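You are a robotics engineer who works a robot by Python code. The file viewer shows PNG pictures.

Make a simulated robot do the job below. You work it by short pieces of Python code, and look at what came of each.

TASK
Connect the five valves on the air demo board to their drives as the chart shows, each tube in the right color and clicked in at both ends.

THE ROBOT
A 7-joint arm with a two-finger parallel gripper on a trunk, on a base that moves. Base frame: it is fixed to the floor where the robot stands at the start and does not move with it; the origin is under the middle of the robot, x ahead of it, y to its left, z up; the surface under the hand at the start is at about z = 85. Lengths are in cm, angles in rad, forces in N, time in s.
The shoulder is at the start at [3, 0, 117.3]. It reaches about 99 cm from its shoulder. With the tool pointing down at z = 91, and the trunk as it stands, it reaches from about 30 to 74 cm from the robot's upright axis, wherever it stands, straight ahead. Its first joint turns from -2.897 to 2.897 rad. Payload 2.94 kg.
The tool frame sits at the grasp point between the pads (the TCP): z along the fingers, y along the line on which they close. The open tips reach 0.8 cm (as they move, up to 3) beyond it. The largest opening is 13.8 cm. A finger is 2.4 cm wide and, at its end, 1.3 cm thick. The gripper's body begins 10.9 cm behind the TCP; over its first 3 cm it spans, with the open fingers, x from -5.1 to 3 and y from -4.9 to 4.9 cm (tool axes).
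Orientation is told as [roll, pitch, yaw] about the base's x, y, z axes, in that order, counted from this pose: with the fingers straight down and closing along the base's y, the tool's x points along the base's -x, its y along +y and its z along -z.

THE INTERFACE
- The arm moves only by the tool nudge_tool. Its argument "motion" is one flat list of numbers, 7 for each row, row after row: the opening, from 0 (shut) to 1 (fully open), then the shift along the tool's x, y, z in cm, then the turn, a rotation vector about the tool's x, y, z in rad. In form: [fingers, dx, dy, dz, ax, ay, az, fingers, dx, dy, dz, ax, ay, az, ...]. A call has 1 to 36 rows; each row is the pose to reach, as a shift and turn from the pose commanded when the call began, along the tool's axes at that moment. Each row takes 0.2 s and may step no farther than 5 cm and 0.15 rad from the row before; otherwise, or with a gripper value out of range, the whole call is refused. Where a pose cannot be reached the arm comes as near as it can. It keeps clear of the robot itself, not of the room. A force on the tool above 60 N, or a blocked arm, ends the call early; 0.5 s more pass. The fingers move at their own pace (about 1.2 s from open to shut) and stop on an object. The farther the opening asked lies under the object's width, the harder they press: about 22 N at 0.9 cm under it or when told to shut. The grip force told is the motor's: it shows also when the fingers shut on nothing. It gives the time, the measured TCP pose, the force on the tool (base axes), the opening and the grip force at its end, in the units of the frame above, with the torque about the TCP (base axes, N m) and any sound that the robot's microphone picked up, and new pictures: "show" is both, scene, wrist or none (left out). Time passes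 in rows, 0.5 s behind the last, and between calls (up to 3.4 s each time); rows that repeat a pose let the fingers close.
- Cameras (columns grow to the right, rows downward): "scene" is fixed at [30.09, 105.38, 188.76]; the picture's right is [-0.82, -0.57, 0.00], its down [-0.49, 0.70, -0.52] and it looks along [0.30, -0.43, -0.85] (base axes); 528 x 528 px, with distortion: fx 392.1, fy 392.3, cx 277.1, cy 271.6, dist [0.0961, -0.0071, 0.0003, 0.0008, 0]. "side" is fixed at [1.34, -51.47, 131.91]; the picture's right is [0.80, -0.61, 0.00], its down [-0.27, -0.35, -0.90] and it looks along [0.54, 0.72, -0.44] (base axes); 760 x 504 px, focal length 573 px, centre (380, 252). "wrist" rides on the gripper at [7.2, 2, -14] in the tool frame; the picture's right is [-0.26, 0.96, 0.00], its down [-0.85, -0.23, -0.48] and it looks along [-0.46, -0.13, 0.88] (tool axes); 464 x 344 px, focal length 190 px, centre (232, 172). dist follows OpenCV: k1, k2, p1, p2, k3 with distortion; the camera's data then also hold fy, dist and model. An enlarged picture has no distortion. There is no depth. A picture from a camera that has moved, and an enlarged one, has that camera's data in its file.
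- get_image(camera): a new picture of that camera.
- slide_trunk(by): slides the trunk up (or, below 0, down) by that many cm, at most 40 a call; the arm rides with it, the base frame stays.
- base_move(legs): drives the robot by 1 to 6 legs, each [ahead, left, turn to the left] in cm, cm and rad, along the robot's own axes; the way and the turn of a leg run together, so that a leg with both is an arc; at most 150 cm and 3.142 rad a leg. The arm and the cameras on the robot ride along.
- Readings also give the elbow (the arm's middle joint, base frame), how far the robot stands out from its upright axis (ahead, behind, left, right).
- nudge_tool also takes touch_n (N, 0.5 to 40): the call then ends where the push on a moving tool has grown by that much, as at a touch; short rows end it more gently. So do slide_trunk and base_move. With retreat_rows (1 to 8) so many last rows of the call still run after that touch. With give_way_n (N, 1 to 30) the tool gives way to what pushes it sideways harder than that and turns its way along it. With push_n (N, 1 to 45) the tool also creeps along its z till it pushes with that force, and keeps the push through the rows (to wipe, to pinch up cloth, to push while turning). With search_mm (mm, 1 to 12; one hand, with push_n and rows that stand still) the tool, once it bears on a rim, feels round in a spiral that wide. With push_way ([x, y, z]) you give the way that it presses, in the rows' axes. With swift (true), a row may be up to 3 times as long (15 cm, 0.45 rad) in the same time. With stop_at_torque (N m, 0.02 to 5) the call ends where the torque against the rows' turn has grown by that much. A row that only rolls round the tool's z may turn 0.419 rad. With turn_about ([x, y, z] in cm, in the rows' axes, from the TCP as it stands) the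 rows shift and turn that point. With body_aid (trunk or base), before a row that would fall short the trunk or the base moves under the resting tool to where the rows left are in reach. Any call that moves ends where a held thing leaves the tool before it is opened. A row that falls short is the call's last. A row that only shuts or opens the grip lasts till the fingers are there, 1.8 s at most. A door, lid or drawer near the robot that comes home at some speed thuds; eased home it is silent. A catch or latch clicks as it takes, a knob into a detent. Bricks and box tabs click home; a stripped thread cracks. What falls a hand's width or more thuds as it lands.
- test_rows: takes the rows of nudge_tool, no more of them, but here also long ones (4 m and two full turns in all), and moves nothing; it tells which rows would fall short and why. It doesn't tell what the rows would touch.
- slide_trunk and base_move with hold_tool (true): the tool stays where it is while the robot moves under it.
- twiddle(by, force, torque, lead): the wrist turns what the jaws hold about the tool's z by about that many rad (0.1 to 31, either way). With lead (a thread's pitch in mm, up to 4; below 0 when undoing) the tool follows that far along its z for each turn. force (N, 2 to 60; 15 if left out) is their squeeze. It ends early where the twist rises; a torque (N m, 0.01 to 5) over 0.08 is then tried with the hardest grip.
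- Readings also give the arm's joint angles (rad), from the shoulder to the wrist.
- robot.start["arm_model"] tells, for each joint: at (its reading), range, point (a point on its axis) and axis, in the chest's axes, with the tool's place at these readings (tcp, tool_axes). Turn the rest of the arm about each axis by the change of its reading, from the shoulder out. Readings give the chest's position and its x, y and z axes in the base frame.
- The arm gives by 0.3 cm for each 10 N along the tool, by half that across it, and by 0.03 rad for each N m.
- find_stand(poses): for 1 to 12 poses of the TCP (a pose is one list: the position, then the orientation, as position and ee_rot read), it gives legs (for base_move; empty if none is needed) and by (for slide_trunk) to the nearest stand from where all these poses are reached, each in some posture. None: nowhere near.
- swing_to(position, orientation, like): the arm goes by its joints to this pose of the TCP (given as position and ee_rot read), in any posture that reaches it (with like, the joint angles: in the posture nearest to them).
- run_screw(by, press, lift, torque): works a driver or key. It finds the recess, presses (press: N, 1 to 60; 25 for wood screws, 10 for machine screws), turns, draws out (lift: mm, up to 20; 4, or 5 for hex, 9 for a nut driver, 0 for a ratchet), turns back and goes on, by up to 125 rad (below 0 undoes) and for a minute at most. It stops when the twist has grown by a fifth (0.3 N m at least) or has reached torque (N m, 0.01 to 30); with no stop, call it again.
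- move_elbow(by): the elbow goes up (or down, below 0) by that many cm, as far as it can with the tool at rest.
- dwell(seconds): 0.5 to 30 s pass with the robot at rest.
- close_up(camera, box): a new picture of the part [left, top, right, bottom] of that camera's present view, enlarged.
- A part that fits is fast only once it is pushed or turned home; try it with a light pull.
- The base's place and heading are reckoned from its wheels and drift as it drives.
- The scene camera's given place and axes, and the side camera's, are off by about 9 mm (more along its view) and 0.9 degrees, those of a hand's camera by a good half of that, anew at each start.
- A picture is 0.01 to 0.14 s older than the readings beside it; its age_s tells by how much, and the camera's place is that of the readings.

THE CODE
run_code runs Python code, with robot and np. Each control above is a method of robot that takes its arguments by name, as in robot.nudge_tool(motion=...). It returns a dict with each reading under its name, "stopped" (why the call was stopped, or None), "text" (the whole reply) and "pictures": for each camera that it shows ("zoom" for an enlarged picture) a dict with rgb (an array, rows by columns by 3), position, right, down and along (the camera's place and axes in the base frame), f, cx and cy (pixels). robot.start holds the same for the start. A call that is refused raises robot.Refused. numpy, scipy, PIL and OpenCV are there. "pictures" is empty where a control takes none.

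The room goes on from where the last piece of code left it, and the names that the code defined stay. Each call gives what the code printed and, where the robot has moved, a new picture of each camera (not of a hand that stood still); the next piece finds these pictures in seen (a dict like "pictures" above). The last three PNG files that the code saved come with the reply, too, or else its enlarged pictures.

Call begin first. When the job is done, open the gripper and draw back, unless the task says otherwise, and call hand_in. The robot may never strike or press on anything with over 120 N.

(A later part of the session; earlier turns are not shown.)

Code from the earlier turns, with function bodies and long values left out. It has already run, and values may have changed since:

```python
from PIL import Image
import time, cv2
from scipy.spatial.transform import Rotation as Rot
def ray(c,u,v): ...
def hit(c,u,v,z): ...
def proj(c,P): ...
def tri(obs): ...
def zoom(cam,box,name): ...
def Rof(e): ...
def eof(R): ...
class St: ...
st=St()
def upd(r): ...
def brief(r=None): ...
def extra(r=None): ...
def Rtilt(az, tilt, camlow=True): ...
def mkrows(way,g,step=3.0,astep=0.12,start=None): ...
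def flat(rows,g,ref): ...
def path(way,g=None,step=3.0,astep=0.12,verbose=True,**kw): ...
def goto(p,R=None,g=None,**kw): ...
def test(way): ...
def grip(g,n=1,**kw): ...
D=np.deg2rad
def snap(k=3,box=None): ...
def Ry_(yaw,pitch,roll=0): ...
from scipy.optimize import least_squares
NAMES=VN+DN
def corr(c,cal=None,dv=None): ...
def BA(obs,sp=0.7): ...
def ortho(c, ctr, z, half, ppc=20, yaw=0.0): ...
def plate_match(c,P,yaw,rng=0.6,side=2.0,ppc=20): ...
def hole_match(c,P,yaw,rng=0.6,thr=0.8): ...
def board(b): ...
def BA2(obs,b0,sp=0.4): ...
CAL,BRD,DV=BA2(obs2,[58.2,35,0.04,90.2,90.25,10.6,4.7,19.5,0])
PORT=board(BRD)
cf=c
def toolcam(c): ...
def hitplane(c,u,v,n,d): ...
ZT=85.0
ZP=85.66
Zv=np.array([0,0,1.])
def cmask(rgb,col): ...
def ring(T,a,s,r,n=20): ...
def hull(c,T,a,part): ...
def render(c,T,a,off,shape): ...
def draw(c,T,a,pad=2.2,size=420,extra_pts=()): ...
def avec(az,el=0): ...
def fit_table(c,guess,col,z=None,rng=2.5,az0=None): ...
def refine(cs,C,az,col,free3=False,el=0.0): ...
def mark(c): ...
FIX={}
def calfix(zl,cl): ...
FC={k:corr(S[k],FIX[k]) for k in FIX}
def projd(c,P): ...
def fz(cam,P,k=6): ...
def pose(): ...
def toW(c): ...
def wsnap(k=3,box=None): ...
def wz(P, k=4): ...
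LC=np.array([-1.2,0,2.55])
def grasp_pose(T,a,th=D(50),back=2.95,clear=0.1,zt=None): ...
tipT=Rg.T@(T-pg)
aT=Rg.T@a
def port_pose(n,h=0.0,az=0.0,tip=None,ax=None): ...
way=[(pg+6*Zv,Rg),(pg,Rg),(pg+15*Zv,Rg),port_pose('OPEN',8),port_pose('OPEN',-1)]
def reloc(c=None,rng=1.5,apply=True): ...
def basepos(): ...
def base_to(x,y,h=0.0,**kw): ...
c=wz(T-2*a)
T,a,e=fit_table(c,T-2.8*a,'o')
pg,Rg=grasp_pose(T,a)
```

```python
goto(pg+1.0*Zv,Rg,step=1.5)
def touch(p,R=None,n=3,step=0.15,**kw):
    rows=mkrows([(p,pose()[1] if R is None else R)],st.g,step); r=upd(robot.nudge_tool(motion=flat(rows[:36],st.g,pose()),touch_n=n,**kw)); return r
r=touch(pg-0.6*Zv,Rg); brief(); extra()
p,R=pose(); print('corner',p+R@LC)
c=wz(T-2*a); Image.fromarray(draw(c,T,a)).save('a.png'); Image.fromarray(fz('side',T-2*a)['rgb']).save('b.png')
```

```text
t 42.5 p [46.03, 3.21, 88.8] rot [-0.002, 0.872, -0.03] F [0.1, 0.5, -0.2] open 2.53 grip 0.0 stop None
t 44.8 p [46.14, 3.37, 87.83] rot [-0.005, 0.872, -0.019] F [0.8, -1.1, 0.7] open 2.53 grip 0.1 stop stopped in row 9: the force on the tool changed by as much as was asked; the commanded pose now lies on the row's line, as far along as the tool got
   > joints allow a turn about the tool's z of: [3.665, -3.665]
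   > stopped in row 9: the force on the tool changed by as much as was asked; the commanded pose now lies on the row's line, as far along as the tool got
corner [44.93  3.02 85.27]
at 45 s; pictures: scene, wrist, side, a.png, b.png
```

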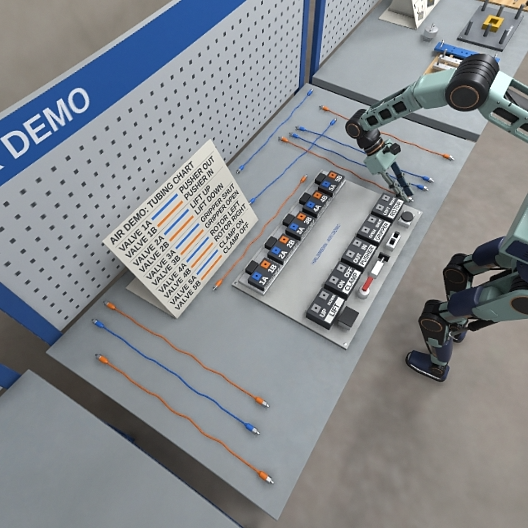

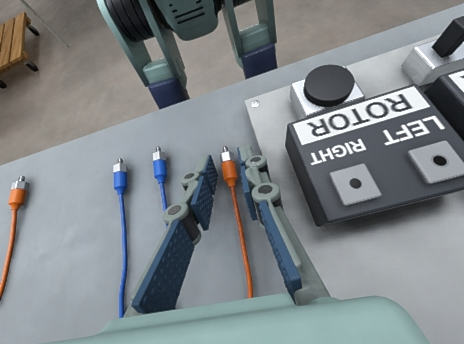

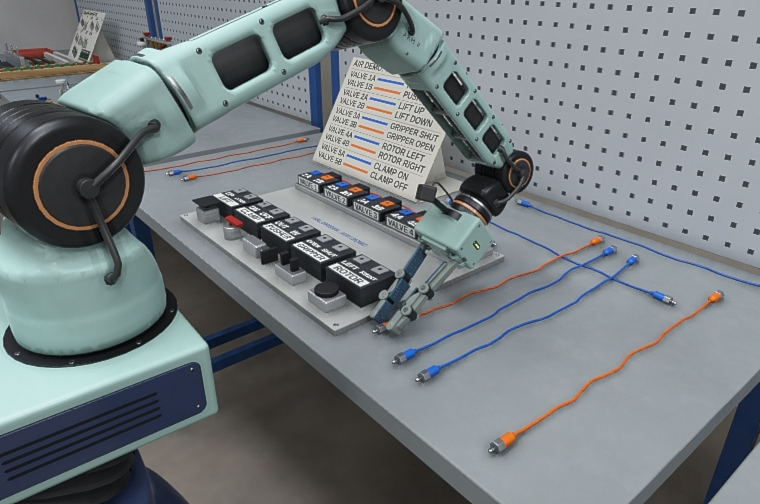

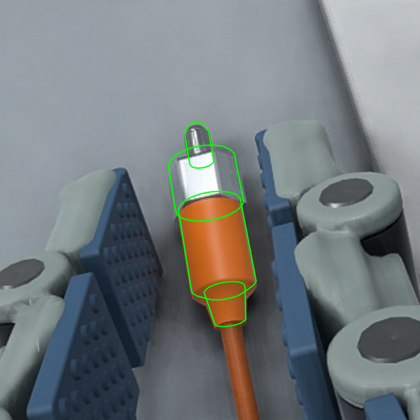

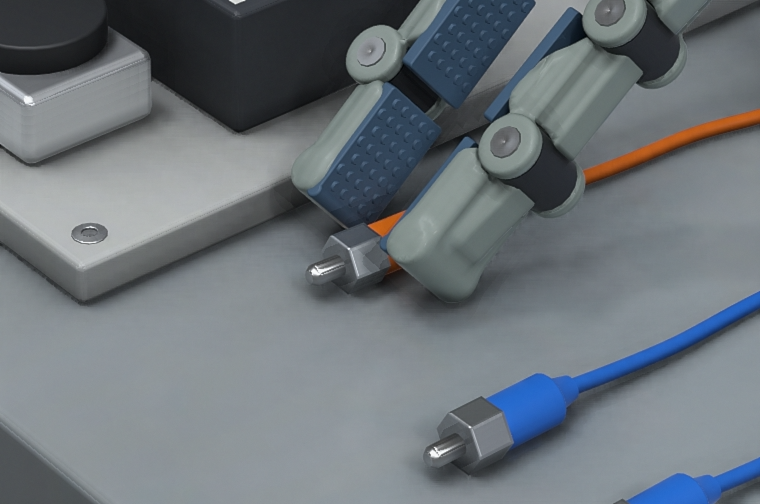

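```python
r=grip(0.0,3); brief(); extra()
c=wz(T-2*a); im1=draw(c,T,a)
p,R=pose(); tipT=R.T@(T-p); aT=R.T@a; print(tipT,aT)
goto(p+5*Zv,R,step=1.0); p,R=pose()
c=wz(p+R@tipT); s=fz('side',p+R@tipT)
Image.fromarray(np.hstack([im1,draw(c,p+R@tipT,R@aT),draw(s,p+R@tipT,R@aT)])).save('a.png')
```

```text
t 45.7 p [45.99, 3.35, 87.89] rot [-0.005, 0.872, -0.02] F [0.7, -0.1, -0.3] open 1.28 grip 22.4 stop None
   > mean force: [0.08, -0.07, 0.07]
   > joints allow a turn about the tool's z of: [3.665, -3.665]
[ 0.91 -0.13  4.55] [0.64 0.01 0.77]
t 47.1 p [46.06, 3.21, 92.83] rot [-0.005, 0.872, -0.02] F [-0.6, -0.2, 1.1] open 1.28 grip 22.2 stop None
at 47 s; pictures: scene, wrist, side, a.png
```

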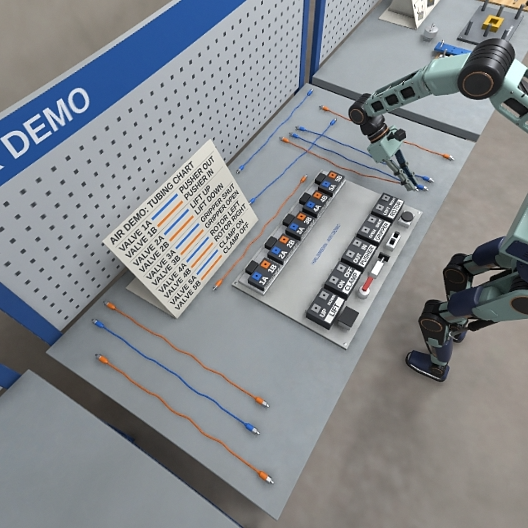

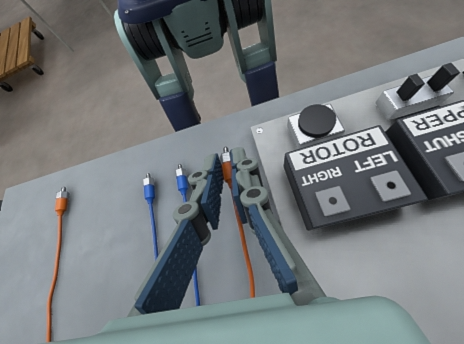

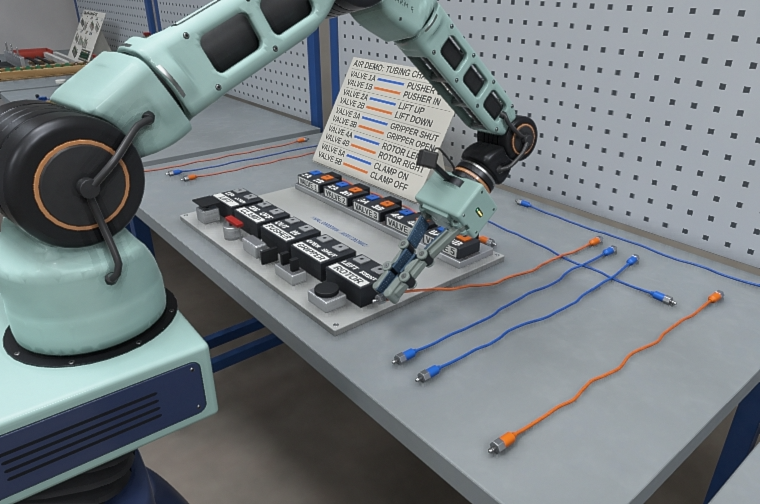

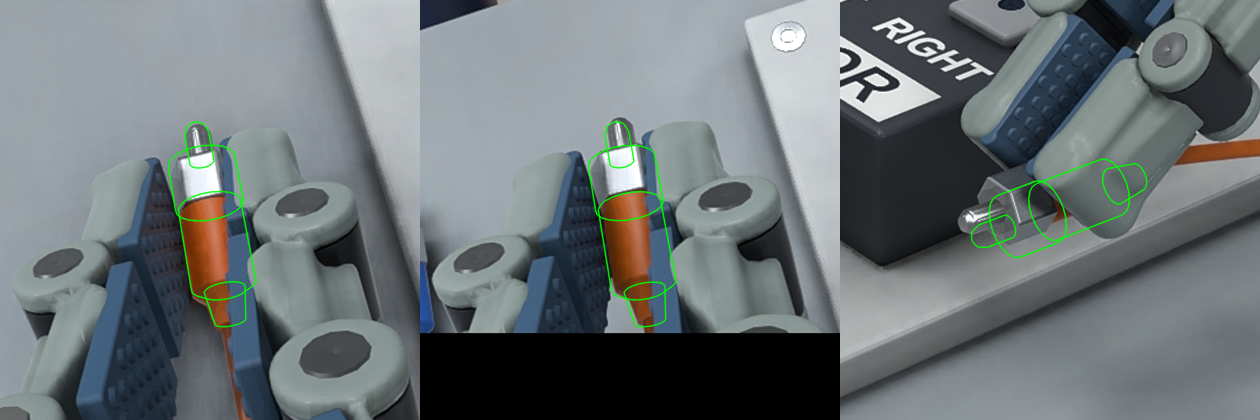

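```python
tipT[1]=0; aT[1]=0
p,R=pose()
ph,Rh=port_pose('OPEN',7)
path([(np.array([50,4,102]),R),(np.array([50,15,103]),Rtilt(0,D(15))),(ph,Rh)])
ph,Rh=port_pose('OPEN',1.5); goto(ph,Rh,step=1.5)
def hoverpics(n,size=560):
    p,R=pose(); Tp=p+R@tipT; mid=(Tp+PORT[n])/2+0.7*Zv
    cs=[wz(mid,4),fz('side',mid),fz('scene',mid)]
    Image.fromarray(np.hstack([draw(c,Tp,R@aT,pad=2.6,size=size,extra_pts=[PORT[n]]) for c in cs])).save('a.png'); return cs
cs=hoverpics('OPEN'); print(st.r['joint angles'])
```

```text
t 51.4 p [46.64, 26.61, 101.38] rot [0.001, -0.701, -0.007] F [0.0, -0.5, -0.8] open 1.28 grip 21.9 stop None
t 52.8 p [46.66, 26.92, 95.95] rot [0.001, -0.701, -0.008] F [0.4, -0.1, -0.4] open 1.28 grip 22.2 stop None
[-1.785, 0.771, -1.051, 2.339, -0.759, -0.091, 1.806]
at 53 s; pictures: scene, wrist, side, a.png
```

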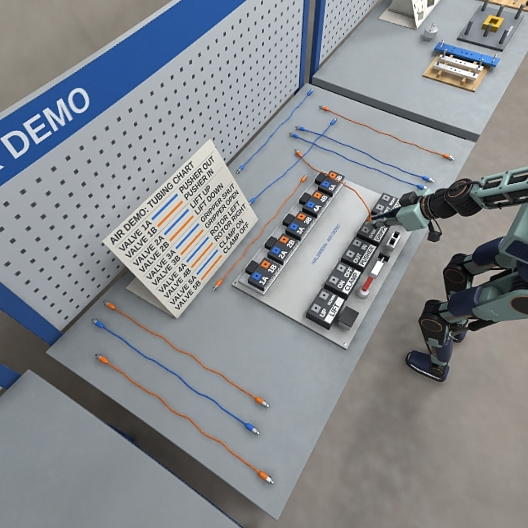

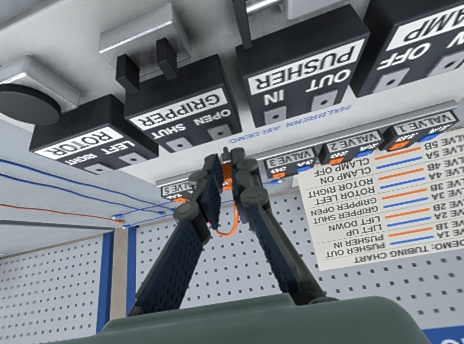

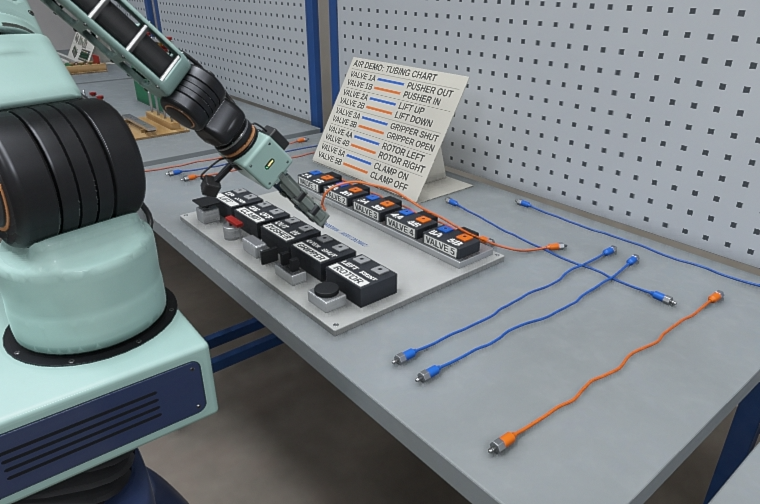

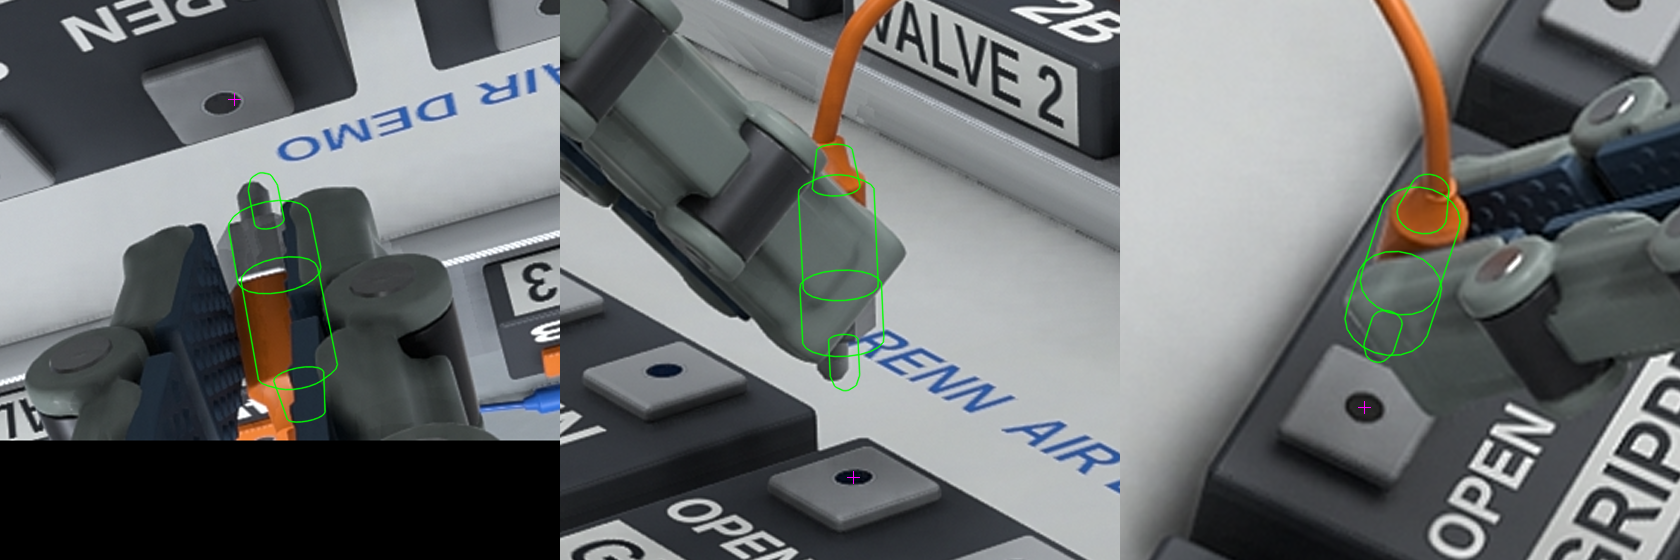

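```python
def subcam(c,ctr,half,size):
    m=proj(c,ctr); s=c['f']/np.linalg.norm(ctr-c['position'])*half; k=size/(2*s)
    M=np.array([[k,0,size/2-k*m[0]],[0,k,size/2-k*m[1]]]); o=dict(c)
    o.update(rgb=cv2.warpAffine(c['rgb'],M,(size,size),flags=cv2.INTER_CUBIC),f=c['f']*k,cx=k*c['cx']+M[0,2],cy=k*c['cy']+M[1,2]); o.pop('fy',None); o.pop('f0',None); return o
p,R=pose(); Tp=p+R@tipT
sc=[subcam(c,Tp-2*(R@aT),4.8,560) for c in cs]
# hand camera: shift it so that the hole matches
cw=dict(sc[0]); Q,s_=hole_match(cs[0],PORT['OPEN'],BRD[2],0.6,0.6); print('hole seen at',Q,PORT['OPEN'],s_)
for n in ('SHUT','IN','OUT','LEFT','OFF'):
    cc=wz(PORT[n],4); Q,s_=hole_match(cc,PORT[n],BRD[2],0.8,0.6); print(n,None if Q is None else Q-PORT[n],s_)
dl=PORT['OPEN']-hit(cw,222,103,90.31); print('shift',dl); cw['position']=cw['position']+dl
Tc,e=tri([(cw,255,194),(sc[1],272,365)]); print(Tc,e,'pred',Tp-0.25*(R@aT))
Ce,e=tri([(sc[2],1437-1120,186),(sc[1],265,143)]); print(Ce,e,'pred',Tp-4.35*(R@aT))
_,pt,Rt=toolcam(cs[0]); print('tool from cam',pt,p)
print(Rt.T@(Tc-pt-dl),tipT-0.25*aT, (Tc-Ce)/np.linalg.norm(Tc-Ce))
```

```text
hole seen at None [48.74 26.37 90.31] 0.6012228727340698
SHUT None 0.6044498682022095
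IN None 0.5583494901657104
OUT None 0.5791838765144348
LEFT [ 0.04 -0.29  0.  ] 0.6173315048217773
OFF [ 0.02 -0.13  0.  ] 0.6264753937721252
shift [0.26 0.2  0.  ]
[48.61 26.67 92.34] [0.029, 0.029] pred [48.77 26.56 92.14]
[48.64 26.59 96.42] [0.019, 0.019] pred [48.77 26.56 96.24]
tool from cam [46.47 26.43 96.11] [46.54 26.57 95.95]
[0.99 0.04 4.09] [0.75 0.   4.36] [-0.01  0.02 -1.  ]
at 53 s; pictures: 181_zoom.png, 182_zoom.png, 183_zoom.png
```

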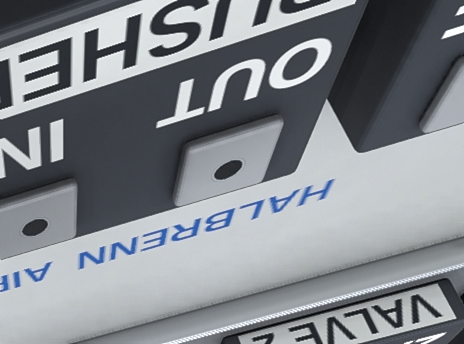

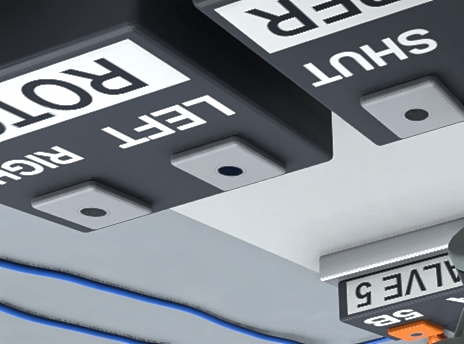

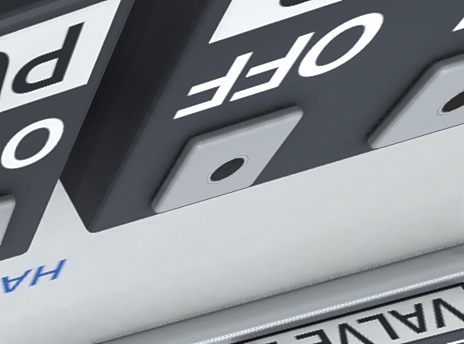

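```python
def rel(d,step=1.0,hold=0,**kw):
    d=np.array(d,float); R=pose()[1]; n=max(1,int(np.ceil(np.linalg.norm(d)/step))); m=[]
    for i in list(range(1,n+1))+[n]*hold: m+=[float(st.g)]+list(map(float,R.T@d*i/n))+[0,0,0]
    return upd(robot.nudge_tool(motion=m,**kw))
tipT=np.array([0.99,0.0,4.09])+0.25*aT
rel([0.13,-0.30,-1.4]); brief()
cs=hoverpics('OPEN')
```

```text
t 53.6 p [46.82, 26.74, 94.66] rot [0.002, -0.703, -0.011] F [-0.2, -0.8, -0.3] open 1.28 grip 21.9 stop None
at 54 s; pictures: scene, wrist, side, a.png
```

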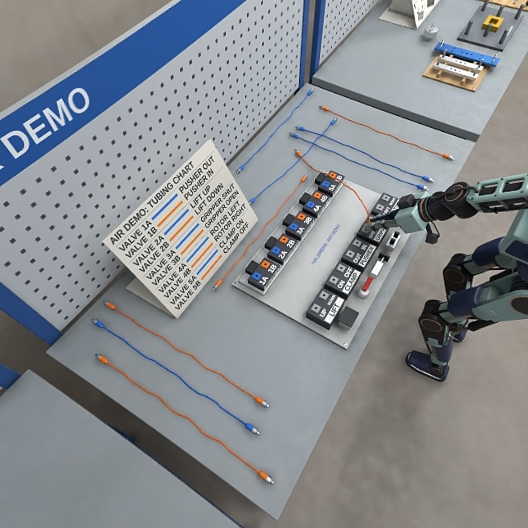

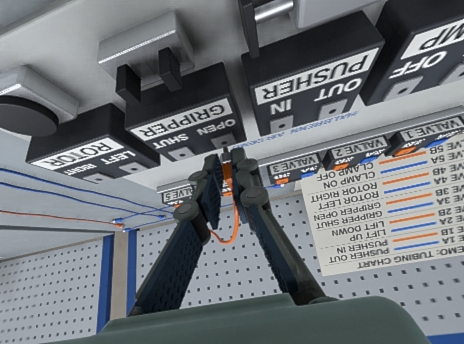

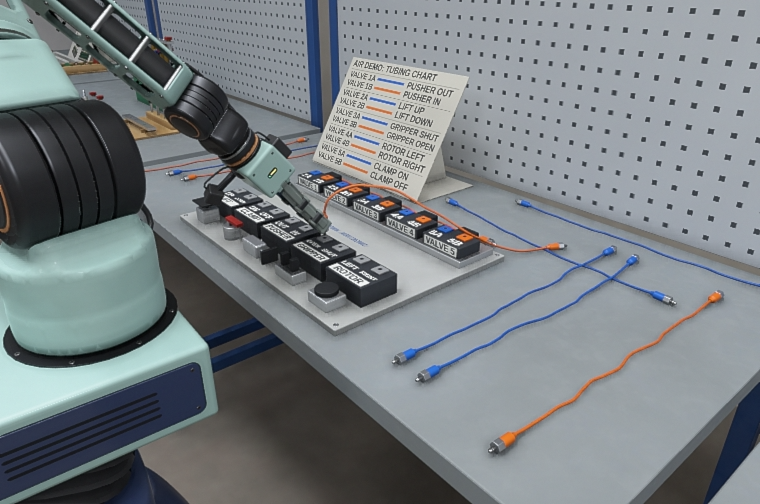

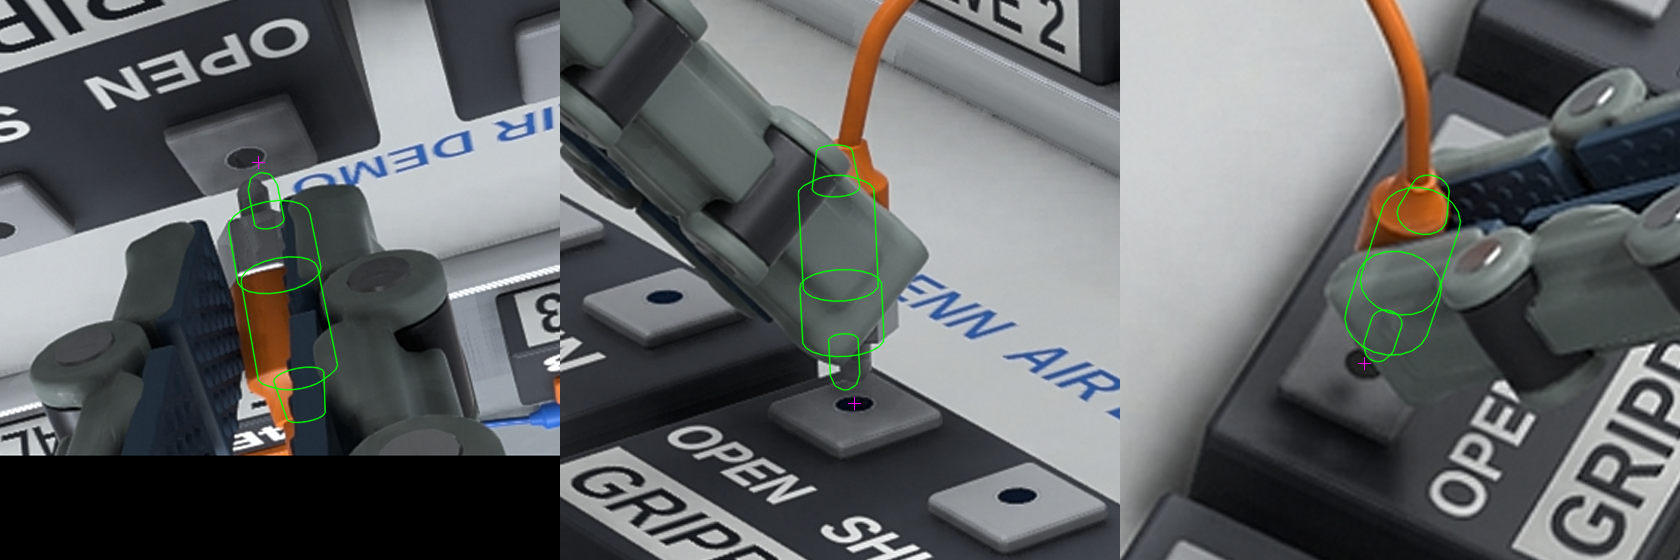

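```python
def press(n=15,search=3,rows=3):
    R=pose()[1]; w=R.T@(-Zv); p0=pose()[0]
    kw=dict(push_n=n,push_way=[float(x) for x in w])
    if search: kw['search_mm']=search
    r=upd(robot.nudge_tool(motion=[0.0,0,0,0,0,0,0]*rows,**kw)); brief(); extra(); print('moved',pose()[0]-p0); return r
r=press(15,3)
cs=hoverpics('OPEN')
```

```text
t 57.3 p [46.82, 26.67, 93.16] rot [0.007, -0.737, -0.012] F [-1.0, -3.0, 2.9] open 1.28 grip 22.1 stop stopped in row 3: it sank and bears again, or is held from two sides; the commanded pose is now the measured one
   > mean force: [-0.41, -0.23, 6.17]
   > joints allow a turn about the tool's z of: [3.316, -0.524]
   > the tool went since the first touch: [-0.06, 0.0, -0.76]
   > heard: snap
   > stopped in row 3: it sank and bears again, or is held from two sides; the commanded pose is now the measured one
moved [ 0.   -0.07 -1.5 ]
at 57 s; pictures: scene, wrist, side, a.png
```

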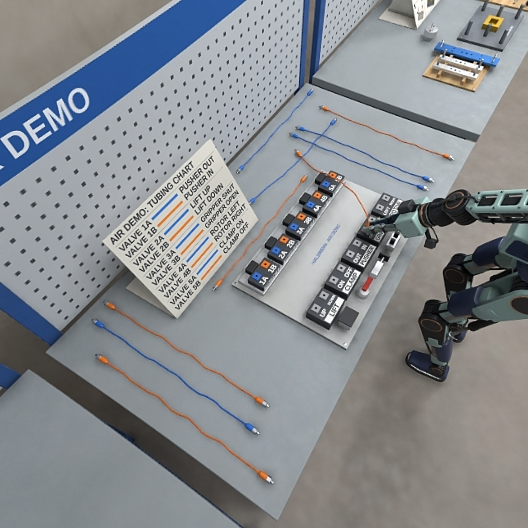

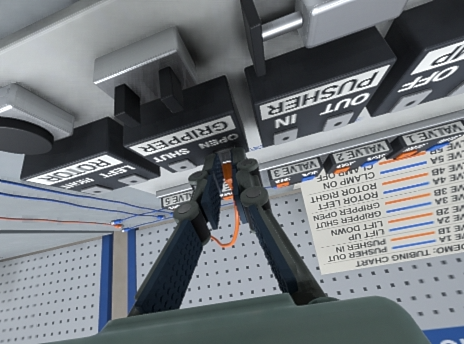

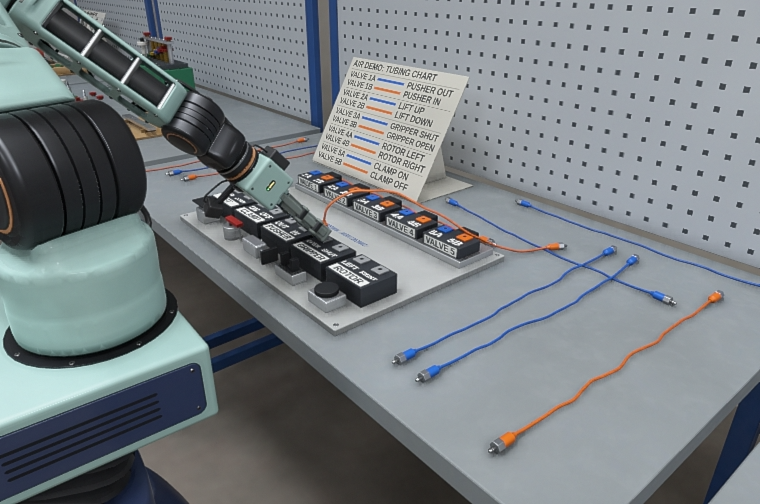

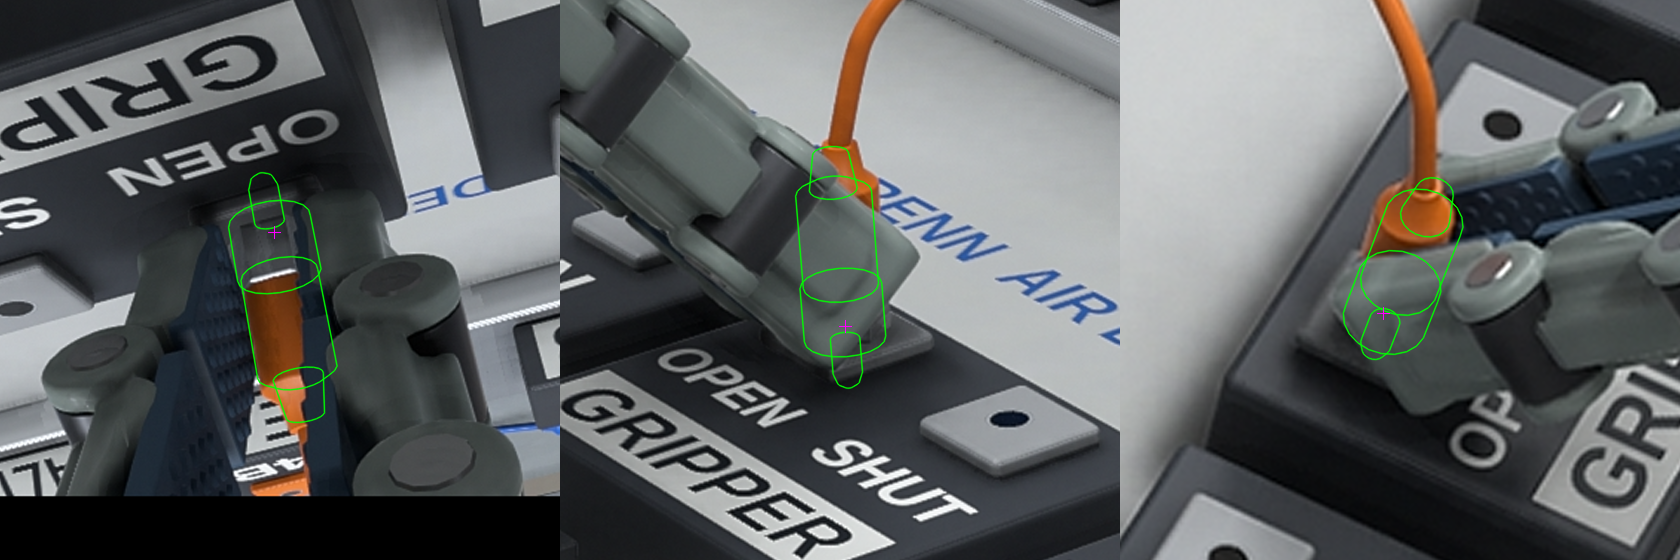

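```python
def pulltest(up=0.3):
    r=upd(robot.dwell(seconds=0.6)); f0=r.get('mean force',r['contact_force']); z0=pose()[0][2]; out=[]
    for i in range(6):
        r=rel([0,0,0.1],hold=3); f=r.get('mean force',r['contact_force']); out.append(round(f[2],1))
        if f[2]<-3.0: break
    print('pull: start',f0,'Fz',out,'rise %.2f'%(pose()[0][2]-z0)); extra()
    held=out[-1]<-3.0
    if held: rel([0,0,-0.1])
    return held
held=pulltest(); print(held)
```

```text
pull: start [-1.42, -1.11, 3.06] Fz [-0.4, -2.8, -6.8] rise 0.03
   > mean force: [-1.2, -0.97, -6.75]
   > joints allow a turn about the tool's z of: [3.316, -0.524]
True
at 61 s; pictures: scene, wrist, side
```

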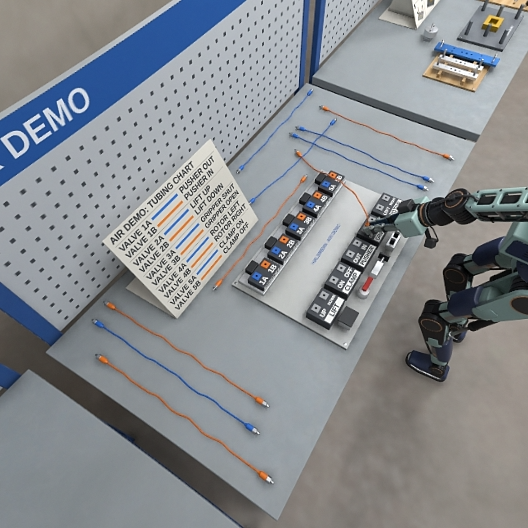

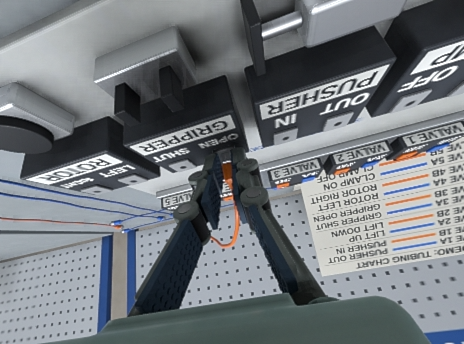

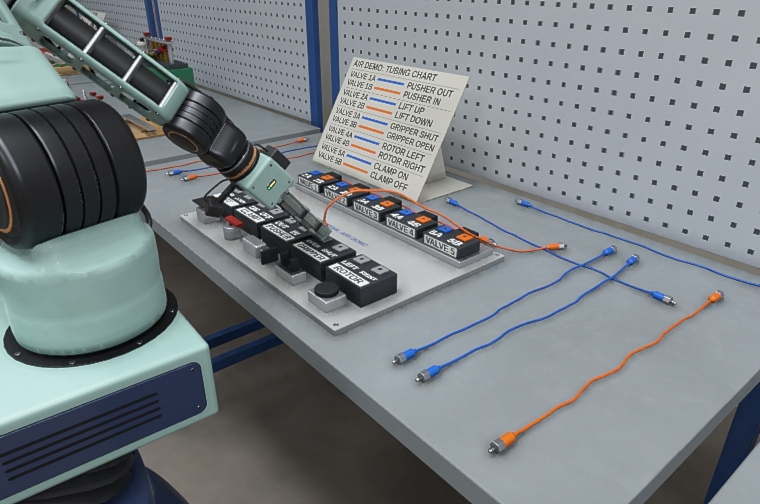

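```python
def release(n,back=6,up=10):
    grip(0.17,2); R=pose()[1]
    rel(-R[:,2]*back+0.5*Zv,step=1.5); rel([0,0,up],step=3); st.used.add(n); brief()
release('OPEN')
def topview(name='b.png',ctr=(66,25),half=(40,58),ppc=11,z=None):
    pts=np.array([projd(FC['scene'],[ctr[0]+i*half[0],ctr[1]+j*half[1],86]) for i in(-1,1) for j in(-1,1)])
    lo=np.clip(pts.min(0),0,528);hi=np.clip(pts.max(0),0,528); out=None
    w=int(max(hi-lo)/2)+8
    for l in (lo[0],hi[0]-w):
        for t in (lo[1],hi[1]-w):
            l_=int(np.clip(l,0,528-w));t_=int(np.clip(t,0,528-w))
            c=corr(robot.close_up(camera='scene',box=[l_,t_,l_+w,t_+w])['pictures']['zoom'],FIX['scene'])
            o=ortho(c,ctr,z or ZP,half,ppc); c1=dict(c); c1['rgb']=np.pad(np.full((522,522),255,np.uint8),3); m=ortho(c1,ctr,z or ZP,half,ppc)>250
            if out is None: out=np.zeros_like(o)
            out[m]=o[m]
    for x in range(int(np.ceil((ctr[0]-half[0])/10))*10,int(ctr[0]+half[0])+1,10):
        v=int((ctr[0]+half[0]-x)*ppc); cv2.putText(out,str(x),(2,v+4),0,0.45,(255,255,0),1)
        for y in range(int(np.ceil((ctr[1]-half[1])/10))*10,int(ctr[1]+half[1])+1,10): cv2.circle(out,(int((ctr[1]+half[1]-y)*ppc),v),1,(255,255,0),-1)
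    for y in range(int(np.ceil((ctr[1]-half[1])/10))*10,int(ctr[1]+half[1])+1,10): cv2.putText(out,str(y),(int((ctr[1]+half[1]-y)*ppc)-8,12),0,0.45,(255,255,0),1)
    Image.fromarray(out).save(name)
topview()
s=fz('side',np.array([66,18,93.]),2.2); Image.fromarray(s['rgb']).save('a.png')
T,a,e=fit_table(fz('side',np.array([86,8,85.7])),(86,8),'o',rng=4); print(T,a,e)
```

```text
t 69.7 p [42.79, 26.76, 108.24] rot [0.015, -0.733, -0.017] F [1.2, 0.9, -0.5] open 2.37 grip 0.0 stop None
[88.9   4.15 85.66] [ 0.92 -0.4   0.  ] 0.009297180418760993
at 70 s; pictures: scene, wrist, side, b.png, a.png
```

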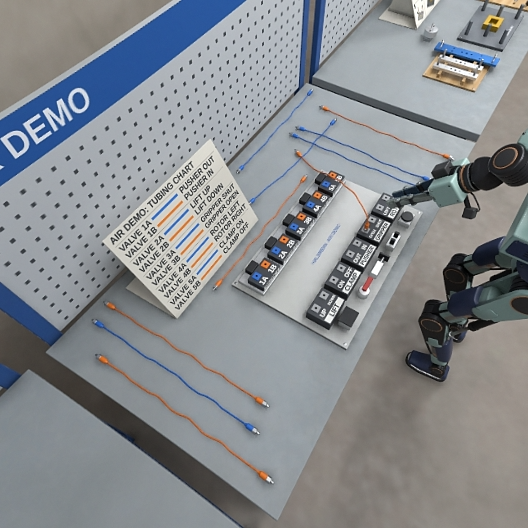

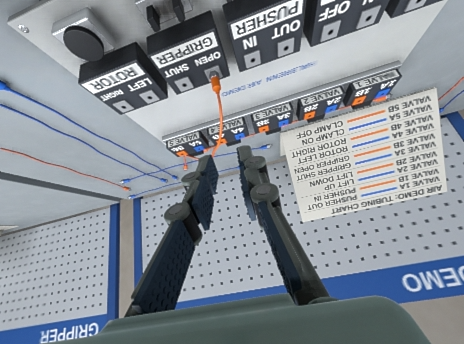

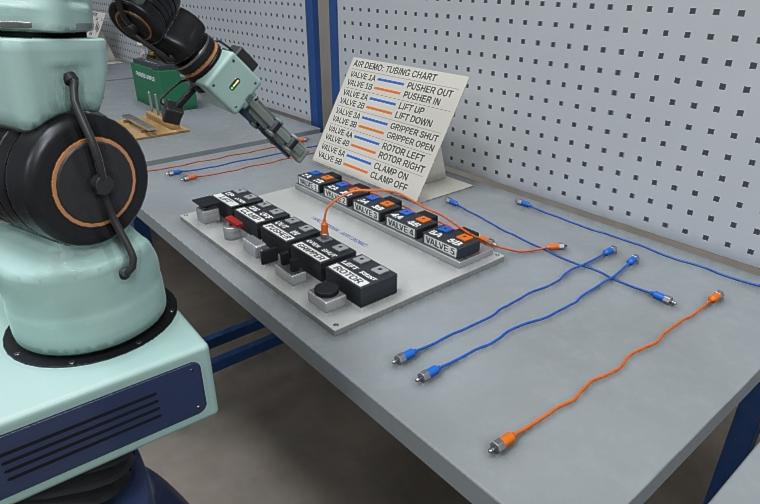

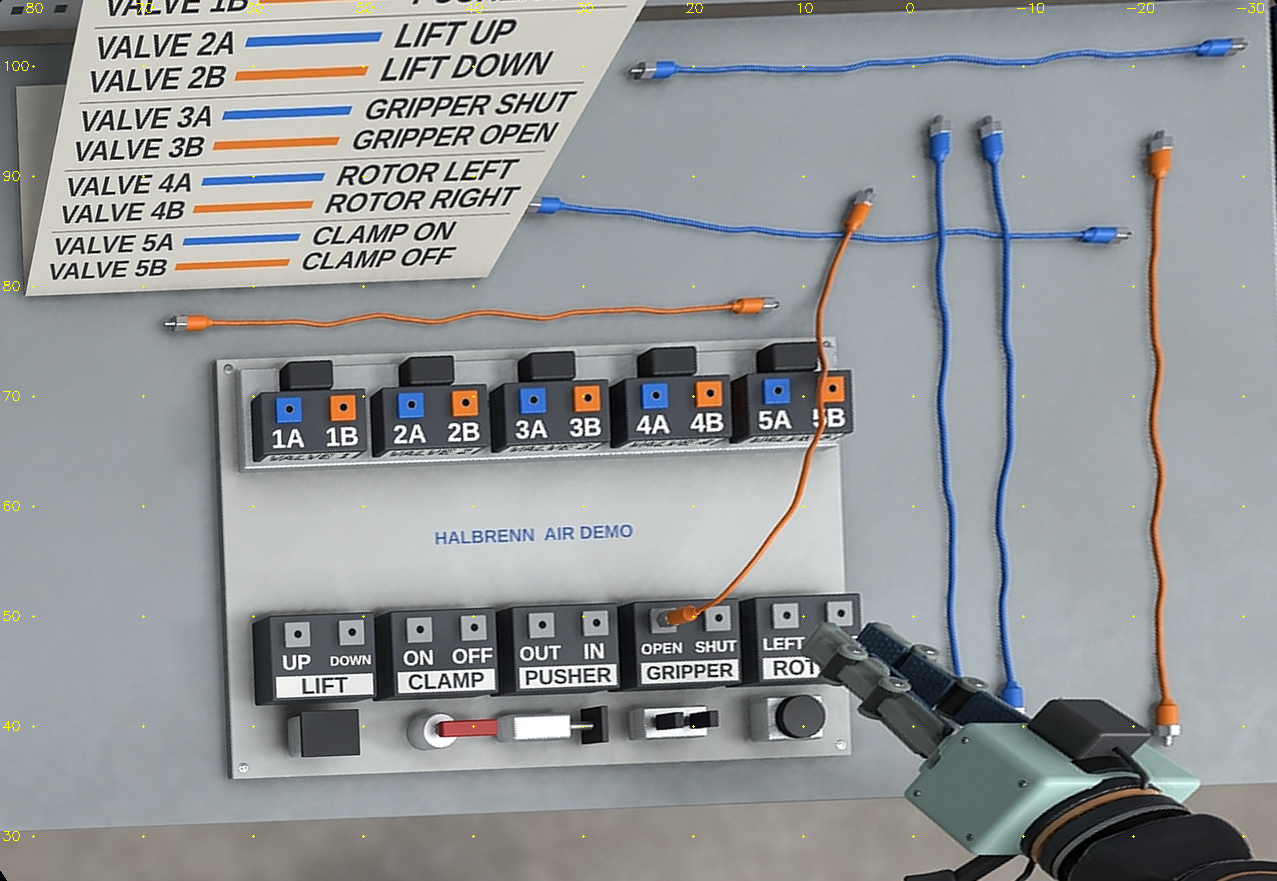

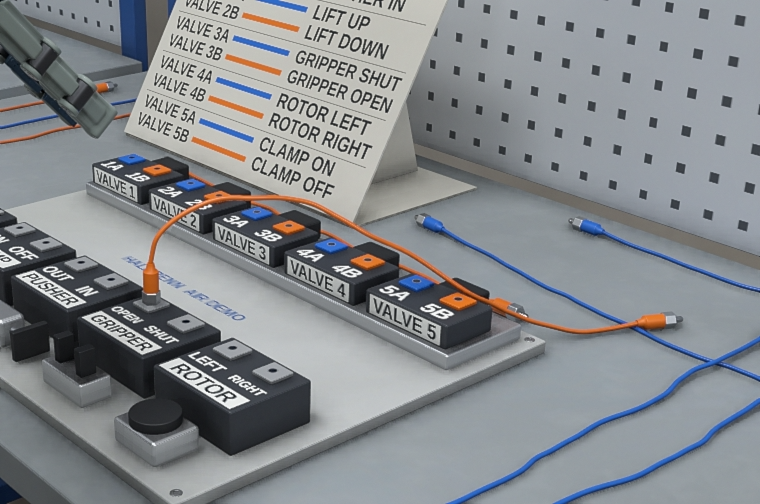

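```python
goto([50,10,118],Rtilt(0,D(-10)))
for d in (-6,6,3):
    t0=st.r['clock']; r=upd(robot.base_move(legs=[[d,0,0]])); print(d,'dt',round(r['clock']-t0,2),np.array(basepos()),r['stopped'],r['stands out']); extra()
    if d==6: 
        if r['clock']-t0>dtb*1.4: print('crawl'); break
    dtb=r['clock']-t0
```

```text
t 73.0 p [50.15, 10.46, 118.2] rot [0.002, 0.18, -0.001] F [-0.7, 0.5, -0.7] open 2.37 grip 0.1 stop None
-6 dt 1.2 [-1.78  0.26  0.  ] None [56.2, 28.3, 28.3, 28.3]
6 dt 1.3 [4.54 0.39 0.  ] None [56.2, 28.3, 28.3, 28.3]
3 dt 1.0 [7.3  0.35 0.  ] None [56.2, 28.3, 28.3, 28.3]
at 77 s; pictures: scene, wrist, side
```

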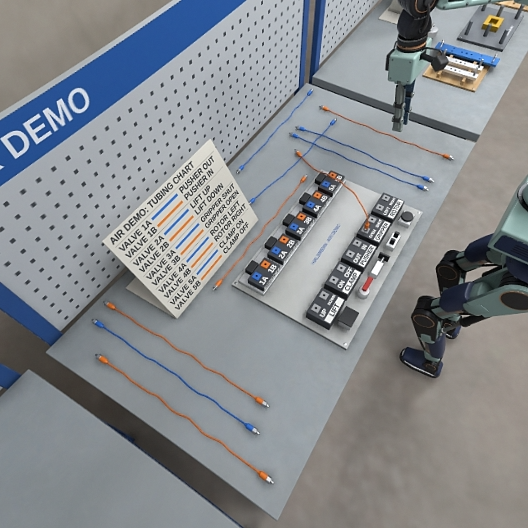

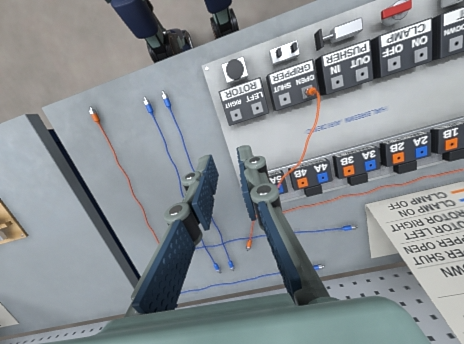

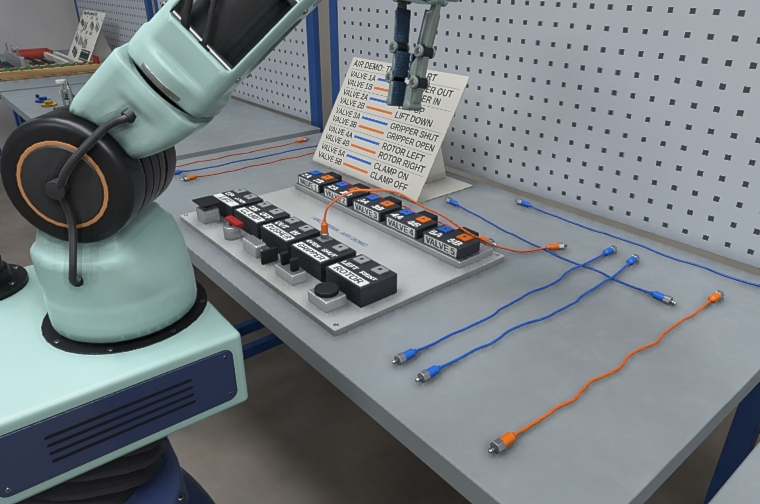

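```python
for i in range(4):
    t0=st.r['clock']; r=upd(robot.base_move(legs=[[2.5,0,0]])); dt=r['clock']-t0; print('dt',round(dt,2),np.array(basepos()),r['stopped']); extra()
    if dt>1.25 or r['stopped'] or basepos()[0]>15.5: break
goto([52,0,116],Rtilt(D(180),D(45),False))
```

```text
dt 1.0 [9.5  0.28 0.01] None
dt 1.1 [12.4   0.32 -0.  ] None
dt 1.1 [14.43  0.32 -0.  ] None
dt 1.0 [17.26  0.34  0.  ] None
t 82.4 p [52.14, 0.35, 116.17] rot [0.004, 0.779, -0.006] F [0.3, 0.1, 0.0] open 2.37 grip 0.1 stop None
at 82 s; pictures: scene, wrist, side
```

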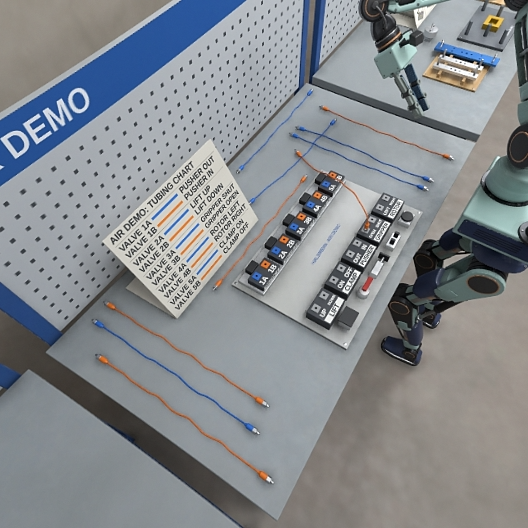

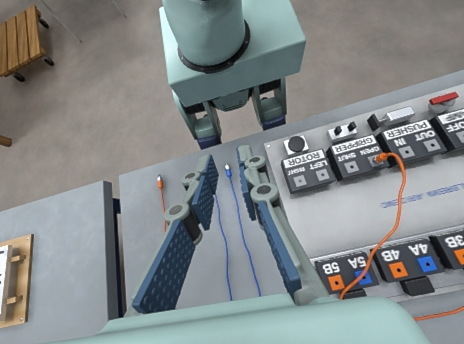

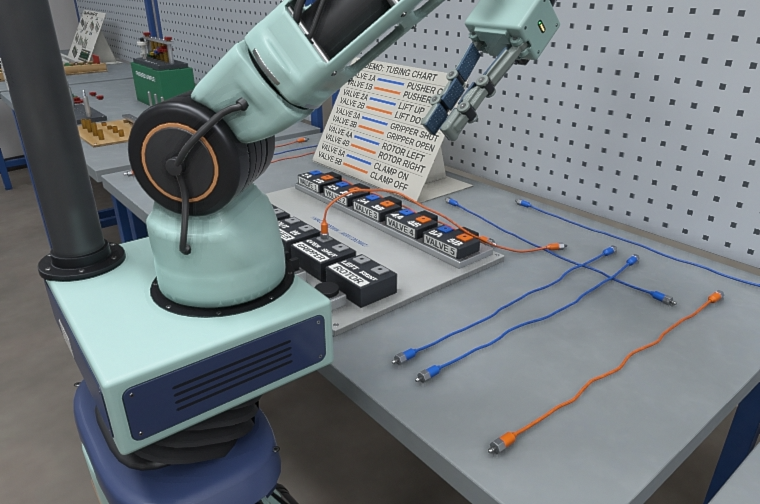

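```python
c=reloc()
w=toW(seen['wrist'])
print('front right top',tri([(FC['side'],330,302),(w,167,80)]),'bottom',tri([(FC['side'],331,362),(w,171,97)]))
print('base',np.array(basepos()))
def stand(p,R):
    po=st.WR.T@(np.array(p,float)-st.Wt); r=robot.find_stand(poses=[list(map(float,po))+list(map(float,eof(st.WR.T@R)))]); return r['text'].replace('\n',' ')
for nm,(p,R) in {'5B back':port_pose('5B',-1,D(180)),'5B 135':port_pose('5B',-1,D(135)),'4A 135':port_pose('4A',-1,D(135)),'4A -135':port_pose('4A',-1,D(-135)),'4A -100':port_pose('4A',-1,D(-100)),'5B 90':port_pose('5B',-1,D(90)),'b4':(np.array([99,5,87.5]),Rot.from_euler('y',D(-25)).as_matrix()@Rtilt(D(90),0)),'o2far':grasp_pose(np.array([88.9,4.15,85.66]),avec(D(-23)))}.items():
    print(nm,p,stand(p,R))
```

```text
reloc 9 shift [-0.07  0.12] yaw -0.0036 res 0.030
front right top (array([ 26.44, -10.06, 102.9 ]), [0.277, 0.277]) bottom (array([ 25.2 , -12.04,  97.17]), [0.108, 0.108])
base [17.12  0.62 -0.  ]
5B back [70.7  11.81 93.32] legs: [[22.5, 0.0, 0.0], [0.0, 0.0, 0.262]] by: -30.0
5B 135 [70.15 10.48 93.32] legs: [[15.0, 0.0, 0.0]] by: -30.0
4A 135 [69.57 25.79 93.32] legs: [[15.0, 0.0, 0.0]] by: -30.0
4A -135 [69.57 28.43 93.32] legs: [[15.0, 22.5, 0.0]] by: -30.0
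4A -100 [68.57 28.95 93.32] legs: [[0.0, 22.5, 0.0]] by: 0.0
5B 90 [68.82  9.94 93.32] legs: [] by: 0.0
b4 [99.   5.  87.5] legs: [[15.0, 0.0, 0.0]] by: -30.0
o2far [85.1   5.76 87.66] legs: [] by: 0.0
at 82 s; pictures: scene, wrist, side, 230_zoom.png, 231_zoom.png, 232_zoom.png
```

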